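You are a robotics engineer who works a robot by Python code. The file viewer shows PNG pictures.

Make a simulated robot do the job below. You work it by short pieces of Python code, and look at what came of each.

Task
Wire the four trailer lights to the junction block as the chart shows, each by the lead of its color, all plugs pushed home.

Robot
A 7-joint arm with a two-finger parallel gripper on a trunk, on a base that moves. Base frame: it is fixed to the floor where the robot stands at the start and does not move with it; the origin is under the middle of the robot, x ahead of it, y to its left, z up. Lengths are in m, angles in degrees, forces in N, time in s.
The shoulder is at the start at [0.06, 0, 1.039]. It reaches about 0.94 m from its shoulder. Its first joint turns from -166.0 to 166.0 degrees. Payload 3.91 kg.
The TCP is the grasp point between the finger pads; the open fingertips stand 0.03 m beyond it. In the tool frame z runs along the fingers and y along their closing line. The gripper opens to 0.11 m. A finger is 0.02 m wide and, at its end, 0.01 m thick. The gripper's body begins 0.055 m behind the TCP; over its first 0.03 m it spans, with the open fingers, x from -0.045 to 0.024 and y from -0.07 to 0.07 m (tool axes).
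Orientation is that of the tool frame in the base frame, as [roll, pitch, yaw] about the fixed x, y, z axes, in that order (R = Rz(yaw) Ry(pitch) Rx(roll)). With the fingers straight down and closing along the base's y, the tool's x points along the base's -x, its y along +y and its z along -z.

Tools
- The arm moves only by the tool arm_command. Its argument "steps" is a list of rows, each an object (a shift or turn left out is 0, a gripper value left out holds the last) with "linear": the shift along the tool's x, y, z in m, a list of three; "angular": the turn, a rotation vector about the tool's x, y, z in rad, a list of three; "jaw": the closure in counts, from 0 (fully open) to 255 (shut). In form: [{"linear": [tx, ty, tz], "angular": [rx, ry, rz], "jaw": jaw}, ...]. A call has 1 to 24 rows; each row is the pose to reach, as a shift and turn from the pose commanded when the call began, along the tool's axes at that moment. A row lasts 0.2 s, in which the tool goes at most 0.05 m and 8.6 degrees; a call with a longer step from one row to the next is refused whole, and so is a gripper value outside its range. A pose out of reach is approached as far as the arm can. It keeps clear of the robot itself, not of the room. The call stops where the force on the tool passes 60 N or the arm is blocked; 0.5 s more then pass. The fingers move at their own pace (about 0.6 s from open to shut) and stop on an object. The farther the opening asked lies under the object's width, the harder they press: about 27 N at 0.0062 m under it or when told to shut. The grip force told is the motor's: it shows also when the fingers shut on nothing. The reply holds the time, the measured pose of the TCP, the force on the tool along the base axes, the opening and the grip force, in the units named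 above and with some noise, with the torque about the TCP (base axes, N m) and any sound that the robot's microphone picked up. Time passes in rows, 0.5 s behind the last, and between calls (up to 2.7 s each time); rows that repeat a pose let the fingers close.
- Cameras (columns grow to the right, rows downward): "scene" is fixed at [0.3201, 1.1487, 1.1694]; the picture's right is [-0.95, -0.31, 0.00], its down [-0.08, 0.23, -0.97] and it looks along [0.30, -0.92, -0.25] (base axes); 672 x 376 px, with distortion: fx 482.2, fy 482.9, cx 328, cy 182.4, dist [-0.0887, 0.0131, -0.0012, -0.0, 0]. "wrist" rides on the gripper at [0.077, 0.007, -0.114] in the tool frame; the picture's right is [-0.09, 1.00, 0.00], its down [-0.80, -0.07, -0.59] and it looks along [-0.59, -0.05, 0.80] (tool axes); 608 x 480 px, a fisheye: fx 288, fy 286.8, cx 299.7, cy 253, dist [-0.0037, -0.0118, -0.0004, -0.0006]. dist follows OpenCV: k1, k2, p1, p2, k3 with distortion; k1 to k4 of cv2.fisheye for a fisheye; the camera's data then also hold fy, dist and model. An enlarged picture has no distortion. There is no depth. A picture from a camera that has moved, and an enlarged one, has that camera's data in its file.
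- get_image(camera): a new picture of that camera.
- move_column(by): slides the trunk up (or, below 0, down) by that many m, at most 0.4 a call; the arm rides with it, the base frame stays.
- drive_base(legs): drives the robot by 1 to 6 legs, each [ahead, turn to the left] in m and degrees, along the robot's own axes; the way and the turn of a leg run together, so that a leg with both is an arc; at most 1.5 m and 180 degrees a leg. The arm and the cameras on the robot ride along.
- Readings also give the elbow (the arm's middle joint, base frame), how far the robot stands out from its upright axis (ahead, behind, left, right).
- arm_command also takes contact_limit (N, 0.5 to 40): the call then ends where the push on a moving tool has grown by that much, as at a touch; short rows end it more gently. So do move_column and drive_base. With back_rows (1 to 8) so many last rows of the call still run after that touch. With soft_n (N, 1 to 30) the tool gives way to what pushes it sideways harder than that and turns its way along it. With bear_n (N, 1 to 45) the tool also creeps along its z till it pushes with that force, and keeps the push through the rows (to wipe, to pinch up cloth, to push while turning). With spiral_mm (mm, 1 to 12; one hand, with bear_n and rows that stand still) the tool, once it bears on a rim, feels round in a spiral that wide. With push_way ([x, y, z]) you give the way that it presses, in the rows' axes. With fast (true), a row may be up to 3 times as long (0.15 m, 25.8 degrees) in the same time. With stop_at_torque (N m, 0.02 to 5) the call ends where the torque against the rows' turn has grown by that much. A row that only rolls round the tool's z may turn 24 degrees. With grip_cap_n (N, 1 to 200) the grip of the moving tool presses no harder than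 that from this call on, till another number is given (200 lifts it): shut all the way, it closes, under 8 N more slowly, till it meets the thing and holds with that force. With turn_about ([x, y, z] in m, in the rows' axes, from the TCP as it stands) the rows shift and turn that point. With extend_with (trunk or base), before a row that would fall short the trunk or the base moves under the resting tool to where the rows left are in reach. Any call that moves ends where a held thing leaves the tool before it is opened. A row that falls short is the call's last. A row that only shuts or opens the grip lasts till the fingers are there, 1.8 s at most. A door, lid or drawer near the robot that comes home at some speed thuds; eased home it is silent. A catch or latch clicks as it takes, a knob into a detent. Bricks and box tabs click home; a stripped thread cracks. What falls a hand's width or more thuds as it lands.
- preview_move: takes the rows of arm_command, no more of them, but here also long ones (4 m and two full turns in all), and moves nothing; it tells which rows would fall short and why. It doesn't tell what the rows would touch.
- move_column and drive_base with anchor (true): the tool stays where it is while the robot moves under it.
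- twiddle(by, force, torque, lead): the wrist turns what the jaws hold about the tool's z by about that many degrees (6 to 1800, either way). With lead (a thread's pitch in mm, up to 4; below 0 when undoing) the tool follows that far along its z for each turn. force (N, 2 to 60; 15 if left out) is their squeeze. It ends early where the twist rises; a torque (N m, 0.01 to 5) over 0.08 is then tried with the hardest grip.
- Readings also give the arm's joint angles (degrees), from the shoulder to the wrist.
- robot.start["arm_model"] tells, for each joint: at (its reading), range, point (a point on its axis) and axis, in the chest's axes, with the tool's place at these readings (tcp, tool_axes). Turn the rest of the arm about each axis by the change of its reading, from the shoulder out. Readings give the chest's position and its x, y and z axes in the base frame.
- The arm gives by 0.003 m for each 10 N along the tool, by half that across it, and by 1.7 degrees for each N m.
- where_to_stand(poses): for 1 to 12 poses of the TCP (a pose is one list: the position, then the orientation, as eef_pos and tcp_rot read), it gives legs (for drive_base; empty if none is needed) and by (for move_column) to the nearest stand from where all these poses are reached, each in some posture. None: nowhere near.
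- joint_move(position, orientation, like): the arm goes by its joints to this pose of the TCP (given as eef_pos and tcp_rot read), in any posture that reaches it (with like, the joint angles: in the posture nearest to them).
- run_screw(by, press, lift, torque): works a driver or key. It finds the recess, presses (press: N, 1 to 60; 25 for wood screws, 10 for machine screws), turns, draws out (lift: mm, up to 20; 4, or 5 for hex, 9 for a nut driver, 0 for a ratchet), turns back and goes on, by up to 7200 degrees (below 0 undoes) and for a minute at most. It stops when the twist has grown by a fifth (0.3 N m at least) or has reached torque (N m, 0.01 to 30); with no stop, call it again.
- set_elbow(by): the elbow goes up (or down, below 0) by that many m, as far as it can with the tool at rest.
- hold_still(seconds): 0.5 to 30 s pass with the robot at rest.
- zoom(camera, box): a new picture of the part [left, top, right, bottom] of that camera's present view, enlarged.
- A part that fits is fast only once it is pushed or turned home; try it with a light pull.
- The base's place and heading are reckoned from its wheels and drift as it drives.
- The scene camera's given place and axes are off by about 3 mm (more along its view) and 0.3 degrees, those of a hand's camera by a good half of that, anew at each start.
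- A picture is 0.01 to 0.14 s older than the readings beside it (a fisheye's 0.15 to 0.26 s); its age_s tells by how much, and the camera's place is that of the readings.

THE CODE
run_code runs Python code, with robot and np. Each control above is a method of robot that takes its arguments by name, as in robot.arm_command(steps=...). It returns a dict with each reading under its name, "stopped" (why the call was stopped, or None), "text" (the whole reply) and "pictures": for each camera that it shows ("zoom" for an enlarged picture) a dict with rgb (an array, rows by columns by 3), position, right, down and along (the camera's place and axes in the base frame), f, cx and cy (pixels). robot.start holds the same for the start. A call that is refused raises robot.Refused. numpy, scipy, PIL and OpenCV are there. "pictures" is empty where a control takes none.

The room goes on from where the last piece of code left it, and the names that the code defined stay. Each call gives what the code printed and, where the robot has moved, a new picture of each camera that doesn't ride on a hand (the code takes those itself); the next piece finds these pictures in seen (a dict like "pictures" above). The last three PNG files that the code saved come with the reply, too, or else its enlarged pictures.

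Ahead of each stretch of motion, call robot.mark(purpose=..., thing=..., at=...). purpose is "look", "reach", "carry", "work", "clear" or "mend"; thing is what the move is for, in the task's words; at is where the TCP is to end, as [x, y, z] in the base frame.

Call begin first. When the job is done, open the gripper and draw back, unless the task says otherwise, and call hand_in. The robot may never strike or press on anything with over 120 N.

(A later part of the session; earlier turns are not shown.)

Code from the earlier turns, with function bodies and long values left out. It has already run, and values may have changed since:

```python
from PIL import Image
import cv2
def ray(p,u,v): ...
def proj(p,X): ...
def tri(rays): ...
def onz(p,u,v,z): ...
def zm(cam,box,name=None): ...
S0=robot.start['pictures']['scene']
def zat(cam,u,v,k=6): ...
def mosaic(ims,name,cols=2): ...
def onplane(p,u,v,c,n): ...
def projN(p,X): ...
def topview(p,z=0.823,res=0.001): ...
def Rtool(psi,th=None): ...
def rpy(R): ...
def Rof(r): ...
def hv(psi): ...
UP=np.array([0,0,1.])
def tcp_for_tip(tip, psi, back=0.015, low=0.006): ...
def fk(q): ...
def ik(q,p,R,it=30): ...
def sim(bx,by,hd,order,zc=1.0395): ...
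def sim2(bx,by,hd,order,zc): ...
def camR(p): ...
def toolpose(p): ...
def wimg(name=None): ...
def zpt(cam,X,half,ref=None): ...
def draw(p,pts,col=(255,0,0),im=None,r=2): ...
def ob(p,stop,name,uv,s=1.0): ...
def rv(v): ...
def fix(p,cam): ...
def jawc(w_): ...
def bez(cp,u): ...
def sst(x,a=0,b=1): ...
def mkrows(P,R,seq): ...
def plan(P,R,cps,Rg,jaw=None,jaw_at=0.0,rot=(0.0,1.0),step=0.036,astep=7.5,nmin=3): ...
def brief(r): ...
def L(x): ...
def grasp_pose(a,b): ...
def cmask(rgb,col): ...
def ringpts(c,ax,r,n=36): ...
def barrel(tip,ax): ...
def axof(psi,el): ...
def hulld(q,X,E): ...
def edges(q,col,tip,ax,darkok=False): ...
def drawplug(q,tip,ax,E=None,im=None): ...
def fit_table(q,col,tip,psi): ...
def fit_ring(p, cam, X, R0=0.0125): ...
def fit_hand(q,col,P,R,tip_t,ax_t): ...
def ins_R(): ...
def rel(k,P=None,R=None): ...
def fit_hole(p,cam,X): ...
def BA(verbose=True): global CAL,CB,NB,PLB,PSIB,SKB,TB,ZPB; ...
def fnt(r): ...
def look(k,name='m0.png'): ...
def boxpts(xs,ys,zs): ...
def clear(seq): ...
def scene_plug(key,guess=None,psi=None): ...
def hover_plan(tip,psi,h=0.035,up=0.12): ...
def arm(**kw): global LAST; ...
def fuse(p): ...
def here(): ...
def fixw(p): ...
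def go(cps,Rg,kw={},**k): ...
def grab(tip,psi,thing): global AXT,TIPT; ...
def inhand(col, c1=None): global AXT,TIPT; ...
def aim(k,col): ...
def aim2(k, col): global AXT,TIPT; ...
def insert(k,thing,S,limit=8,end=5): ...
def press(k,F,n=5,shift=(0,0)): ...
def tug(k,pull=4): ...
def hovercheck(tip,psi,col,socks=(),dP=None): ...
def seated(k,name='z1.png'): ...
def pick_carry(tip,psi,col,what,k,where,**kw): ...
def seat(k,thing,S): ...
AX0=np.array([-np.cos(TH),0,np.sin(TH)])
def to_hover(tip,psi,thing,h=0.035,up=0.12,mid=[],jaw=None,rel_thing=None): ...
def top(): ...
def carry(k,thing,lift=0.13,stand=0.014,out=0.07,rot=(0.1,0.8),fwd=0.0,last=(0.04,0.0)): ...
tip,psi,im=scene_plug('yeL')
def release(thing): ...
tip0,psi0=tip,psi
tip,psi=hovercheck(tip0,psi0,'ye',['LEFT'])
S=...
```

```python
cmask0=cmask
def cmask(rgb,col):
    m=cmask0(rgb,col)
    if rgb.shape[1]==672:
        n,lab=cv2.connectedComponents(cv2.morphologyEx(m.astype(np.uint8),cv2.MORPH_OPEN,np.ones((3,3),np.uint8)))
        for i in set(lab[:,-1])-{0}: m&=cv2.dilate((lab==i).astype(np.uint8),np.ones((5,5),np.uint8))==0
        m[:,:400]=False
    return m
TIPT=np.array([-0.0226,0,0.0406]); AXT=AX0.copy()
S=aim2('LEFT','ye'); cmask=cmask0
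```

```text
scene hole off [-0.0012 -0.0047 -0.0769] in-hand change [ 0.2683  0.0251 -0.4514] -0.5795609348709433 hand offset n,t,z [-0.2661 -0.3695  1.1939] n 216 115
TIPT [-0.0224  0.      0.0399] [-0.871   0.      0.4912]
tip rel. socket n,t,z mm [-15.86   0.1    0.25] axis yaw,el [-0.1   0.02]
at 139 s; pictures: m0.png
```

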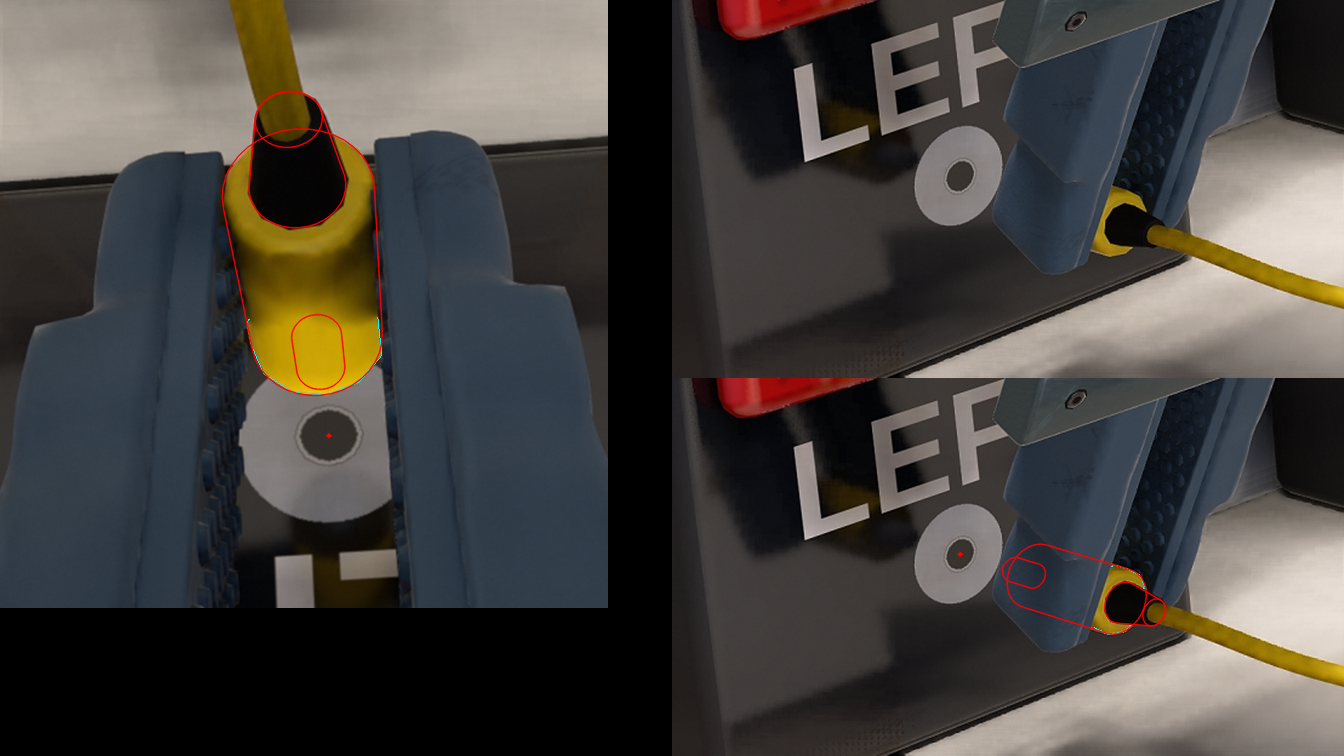

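View /workdir/runs/start0/m0.png

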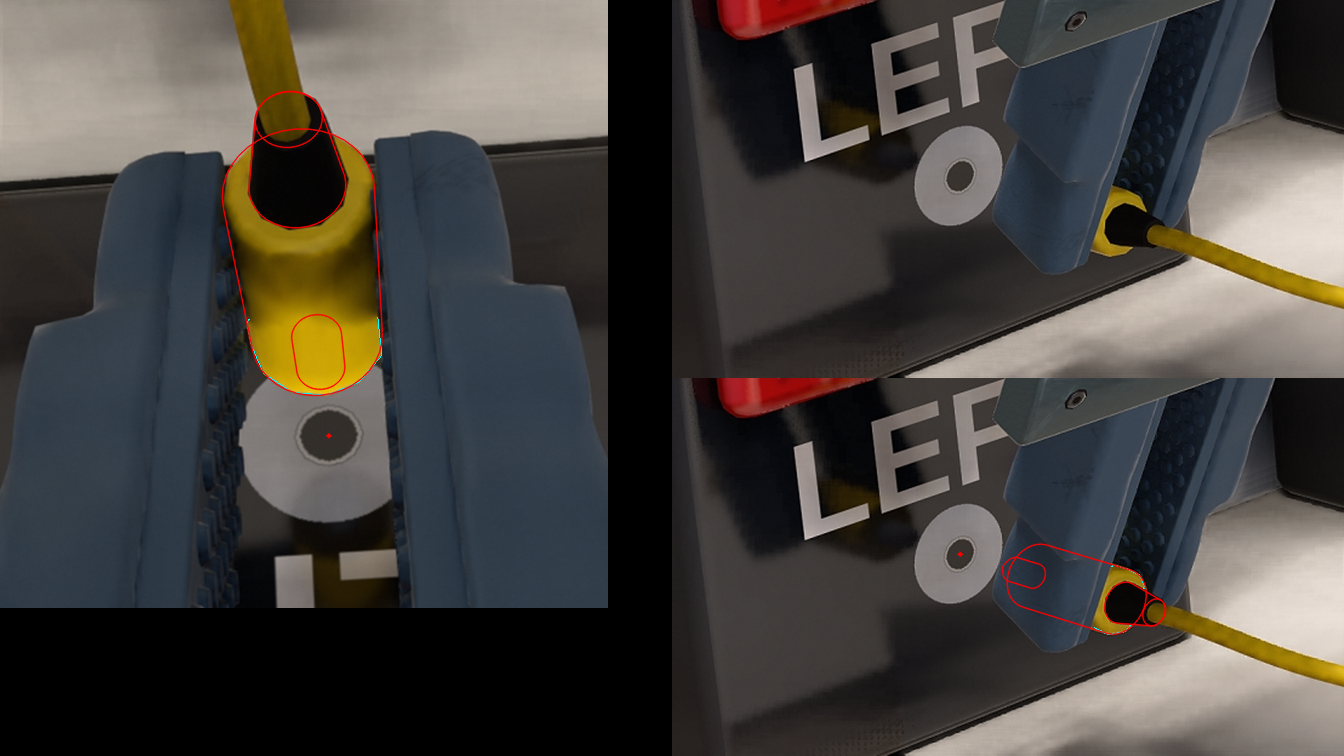

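```python
r=seat('LEFT','yellow lead, plug into the LEFT light',S)
c1,c2=look('LEFT')
```

```text
{'stopped': None, 't': 140.9, 'eef_pos': [0.8514, 0.5075, 0.8828], 'tcp_rot': [179.9, 29.4, 165.8], 'ft_force': [-3.4, 1.3, 1.8], 'torque': [0.01, 0.09, 0.01], 'gripper_width': 0.0128, 'grip_force': 27.2, 'joint angles': [-37.9, 46.8, -22.2, 62.2, -3.0, 49.8, 41.1], 'elbow': [0.4285, 0.423, 1.1222], "joints allow a turn about the tool's z of": [150.0, -240.0], 'chest position': [0.1204, 0.2477, 0.8889]}
F n,t,z [-3.6  0.4  1.8]
tip rel. socket n,t,z mm [ 2.53 -0.43 -0.64] axis yaw,el [0.1  0.12]
{'stopped': None, 't': 142.3, 'eef_pos': [0.8597, 0.5068, 0.883], 'tcp_rot': [-179.9, 28.8, 165.6], 'ft_force': [-20.8, 0.5, 1.9], 'mean force': [-13.37, 0.71, 0.76], 'torque': [-0.03, 0.35, -0.19], 'gripper_width': 0.0128, 'grip_force': 27.3, 'joint angles': [-36.5, 48.4, -21.6, 58.9, -2.3, 52.1, 40.3], 'elbow': [0.4389, 0.4203, 1.1126], "joints allow a turn about the tool's z of": [150.0, -230.0], 'chest position': [0.1192, 0.2481, 0.889], 'heard': 'snap'}
F n,t,z [-20.3  -4.7   1.9]
tip rel. socket n,t,z mm [10.28 -0.04 -0.75] axis yaw,el [-0.17 -0.55]
{'stopped': None, 't': 143.2, 'eef_pos': [0.8592, 0.5052, 0.8832], 'tcp_rot': [179.7, 30.0, 165.5], 'ft_force': [4.7, 2.1, -0.6], 'torque': [0.04, -0.1, 0.11], 'gripper_width': 0.0128, 'grip_force': 27.1, 'joint angles': [-37.6, 47.2, -22.1, 61.5, -3.0, 49.5, 40.9], 'elbow': [0.4296, 0.4197, 1.122], "joints allow a turn about the tool's z of": [150.0, -240.0], 'chest position': [0.1202, 0.2465, 0.889]}
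drawn 11.000000000000002 F n,t,z [ 4.   3.2 -0.6]
tip rel. socket n,t,z mm [10.35 -1.16 -0.09] axis yaw,el [0.08 0.57]
at 143 s; pictures: scene, m0.png
```

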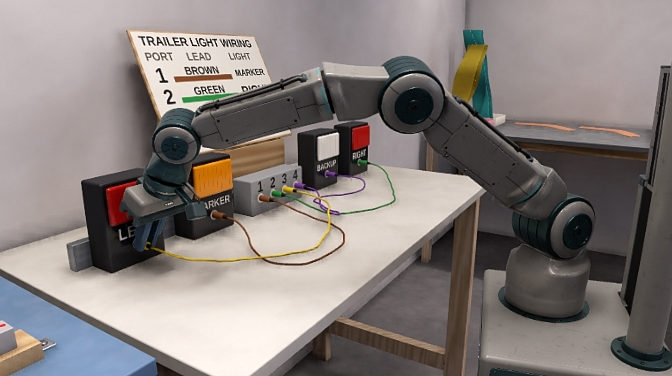

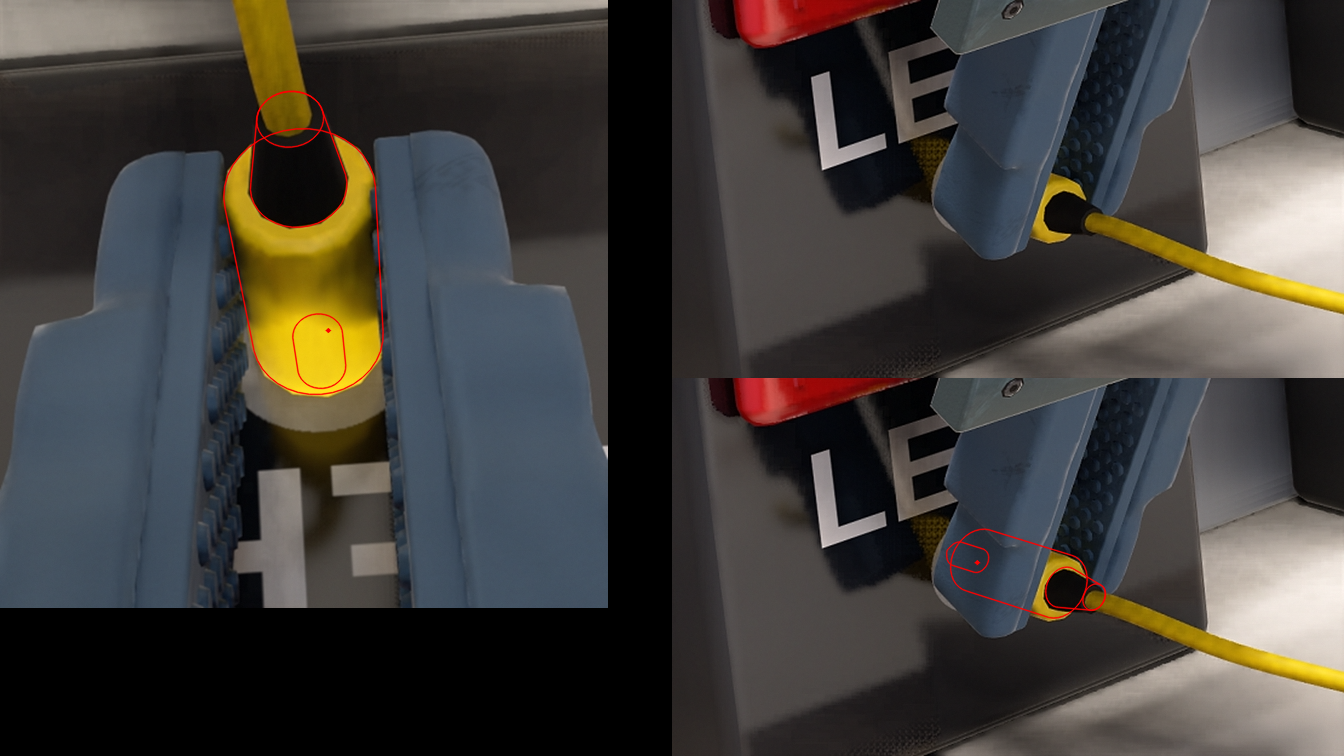

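```python
P,R=here(); E_=P-NB*0.24-TB*0.04+UP*0.22; cps=[P+UP*0.09-NB*0.055,E_]; RE=Rtool(PSIB,np.radians(25))
seq=plan(P,R,cps,RE,rot=(0.4,1)); pv=robot.preview_move(steps=mkrows(P,R,seq))['text']; print(pv); clear(seq)
assert pv=='every row is in reach'
release('yellow lead, plug in the LEFT light')
robot.mark(purpose='clear',thing='wired lights and junction block',at=L(E_))
r=go(cps,RE,rot=(0.4,1),jaw=0,jaw_at=0.4)
ims=[];ims2=[]
for k in ['1','2','3','4','MARKER','RIGHT','LEFT','BACKUP']:
    c2=zpt('scene',SKB[k]-NB*0.015,36/np.linalg.norm(SKB[k]-S0['position'])); ims.append(c2['rgb'][:,130:530]); ims2.append(drawplug(fix(c2,'scene'),SKB[k]+NB*0.009,NB)[:,130:530])
    uv,Xc,r0,_=fit_ring(c2,'scene',SKB[k],0.0108); print(k,'socket moved mm',np.round((Xc-SKB[k])*1000,1))
mosaic(ims,'f0.png',4); mosaic(ims2,'f1.png',4)
z_=zm('scene',[60,20,420,280]); Image.fromarray(cv2.resize(z_['rgb'],None,fx=2,fy=2,interpolation=cv2.INTER_CUBIC)).save('f2.png')
```

```text
every row is in reach
max n mm [-8, -16, -32, -55, -79, -104, -129, -155, -182, -209, -230, -243, -247]
min z mm [36, 49, 70, 95, 119, 142, 163, 184, 205, 225, 240, 249, 252]
release 0.0307 None None
{'stopped': None, 't': 147.7, 'eef_pos': [0.6166, 0.5272, 1.1029], 'tcp_rot': [-179.6, 25.0, 165.9], 'ft_force': [-0.3, -0.6, -0.3], 'torque': [-0.02, -0.02, 0.0], 'gripper_width': 0.1098, 'grip_force': 0.0, 'joint angles': [-59.8, 12.6, -23.7, 78.4, -14.9, 74.7, 53.0], 'elbow': [0.2481, 0.3412, 1.251], "joints allow a turn about the tool's z of": [120.0, -230.0], 'chest position': [0.1199, 0.2464, 0.889]}
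rows 13 err mm [0.1318 1.3491 0.2829] deg [-0.2708  0.1468  0.2001]
1 socket moved mm [0.1 0.6 0.3]
2 socket moved mm [0.1 0.5 0.4]
3 socket moved mm [0.1 0.4 0.2]
4 socket moved mm [0.1 0.4 0.3]
MARKER socket moved mm [0.2 0.7 0.2]
RIGHT socket moved mm [0.2 0.7 0.3]
LEFT socket moved mm [0.1 0.4 0.3]
BACKUP socket moved mm [0.  0.2 0.4]
at 148 s; pictures: scene, f0.png, f1.png, f2.png
```

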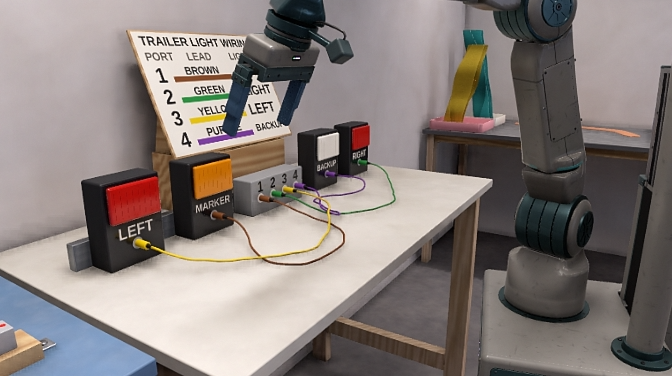

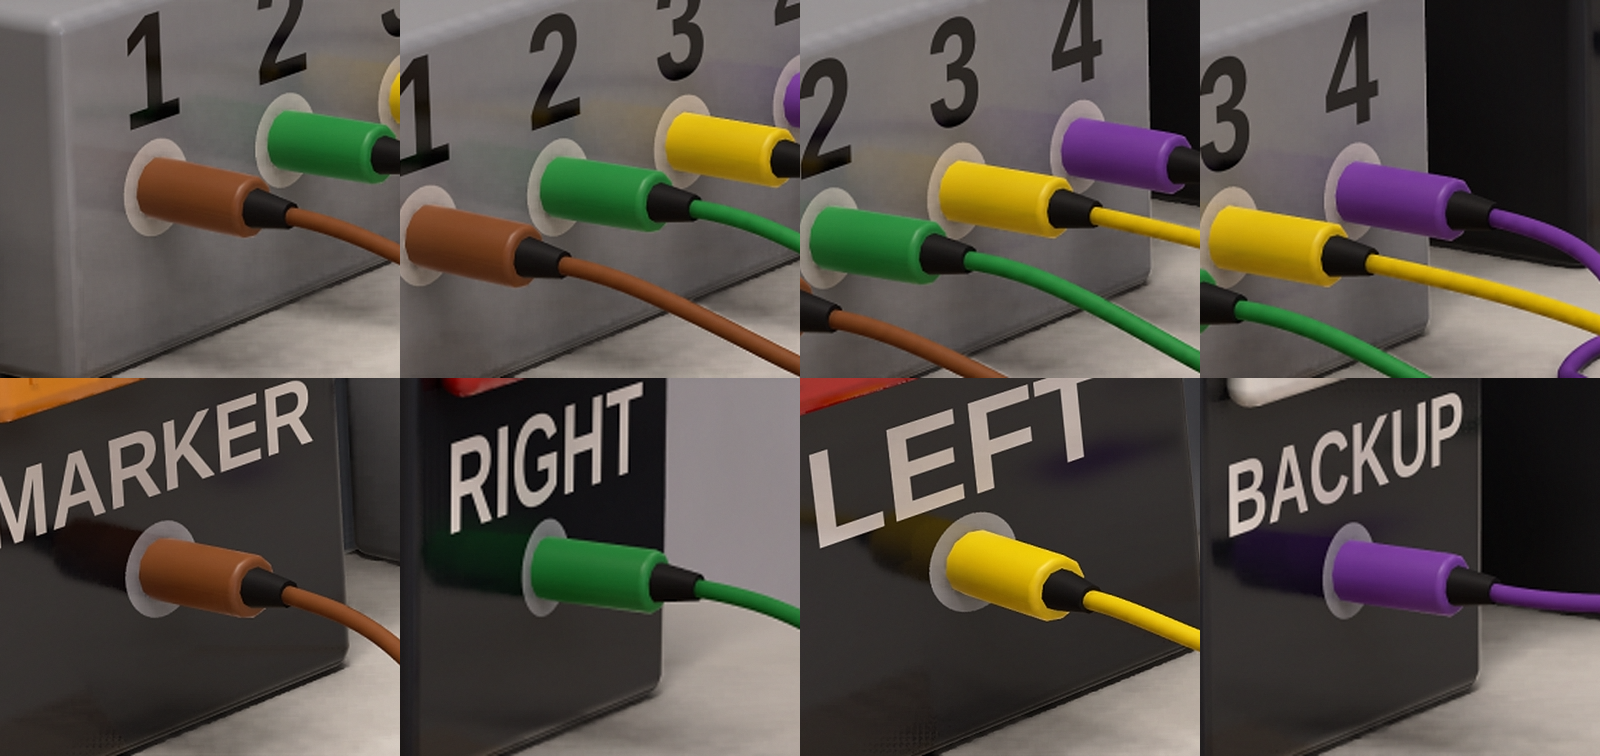

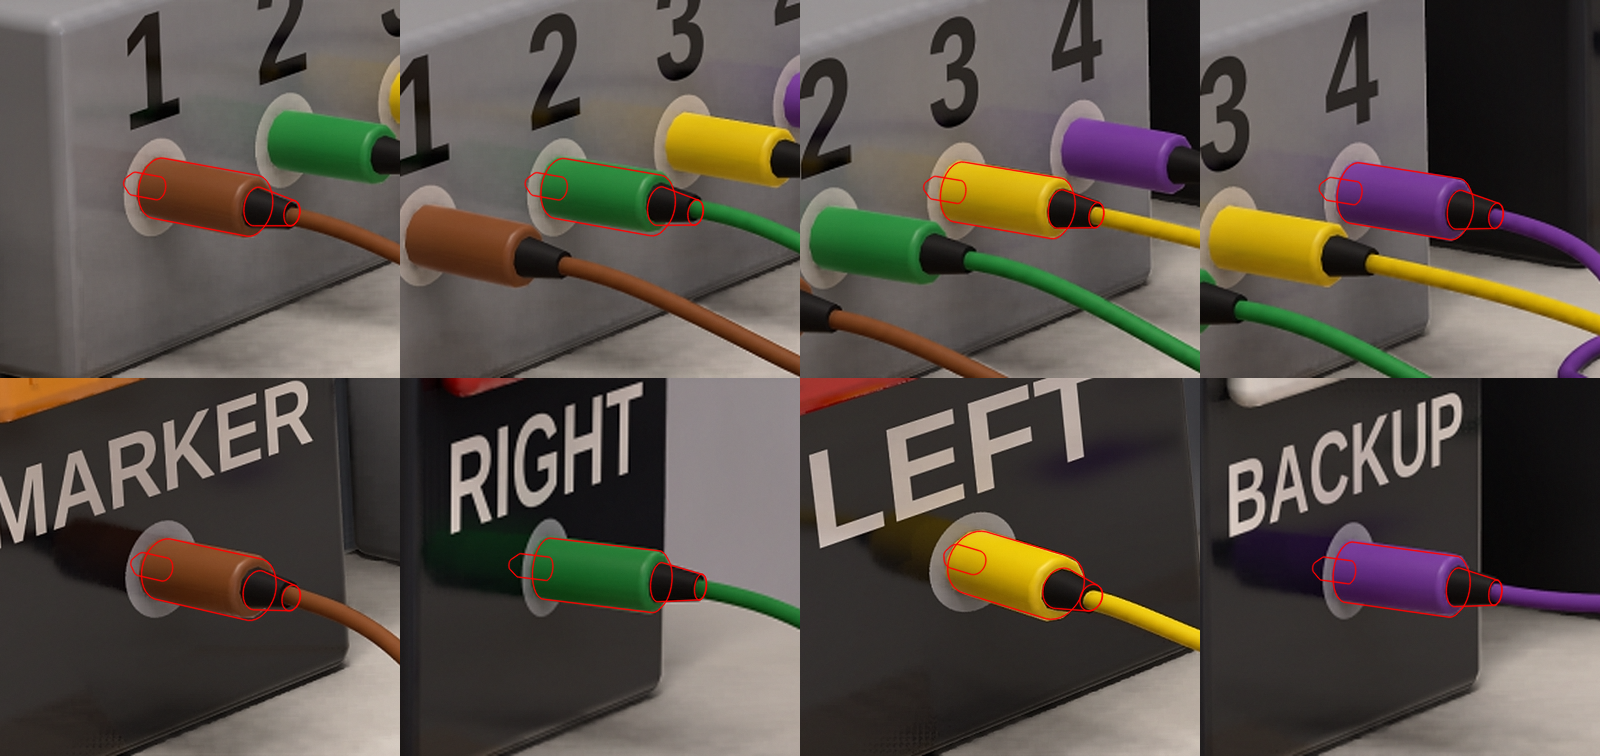

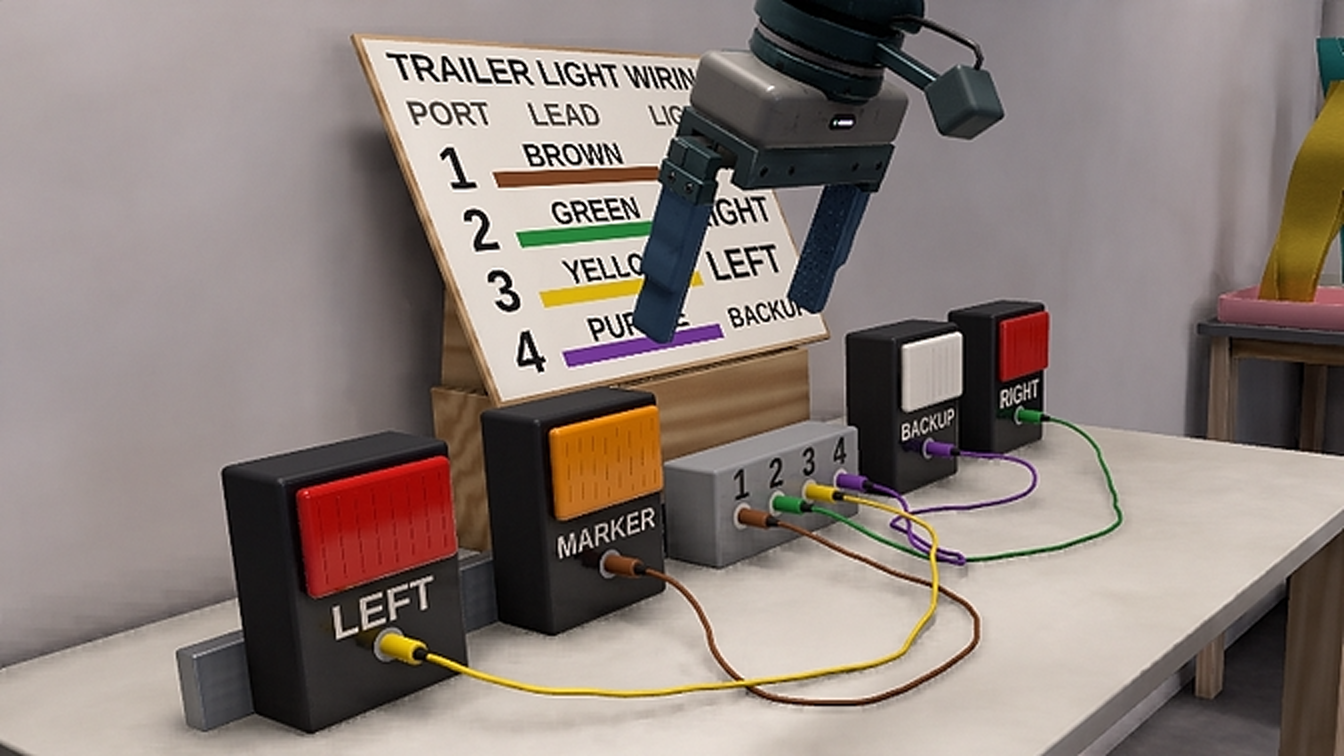

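Request:
hand_in()

```text
Handed in.
```

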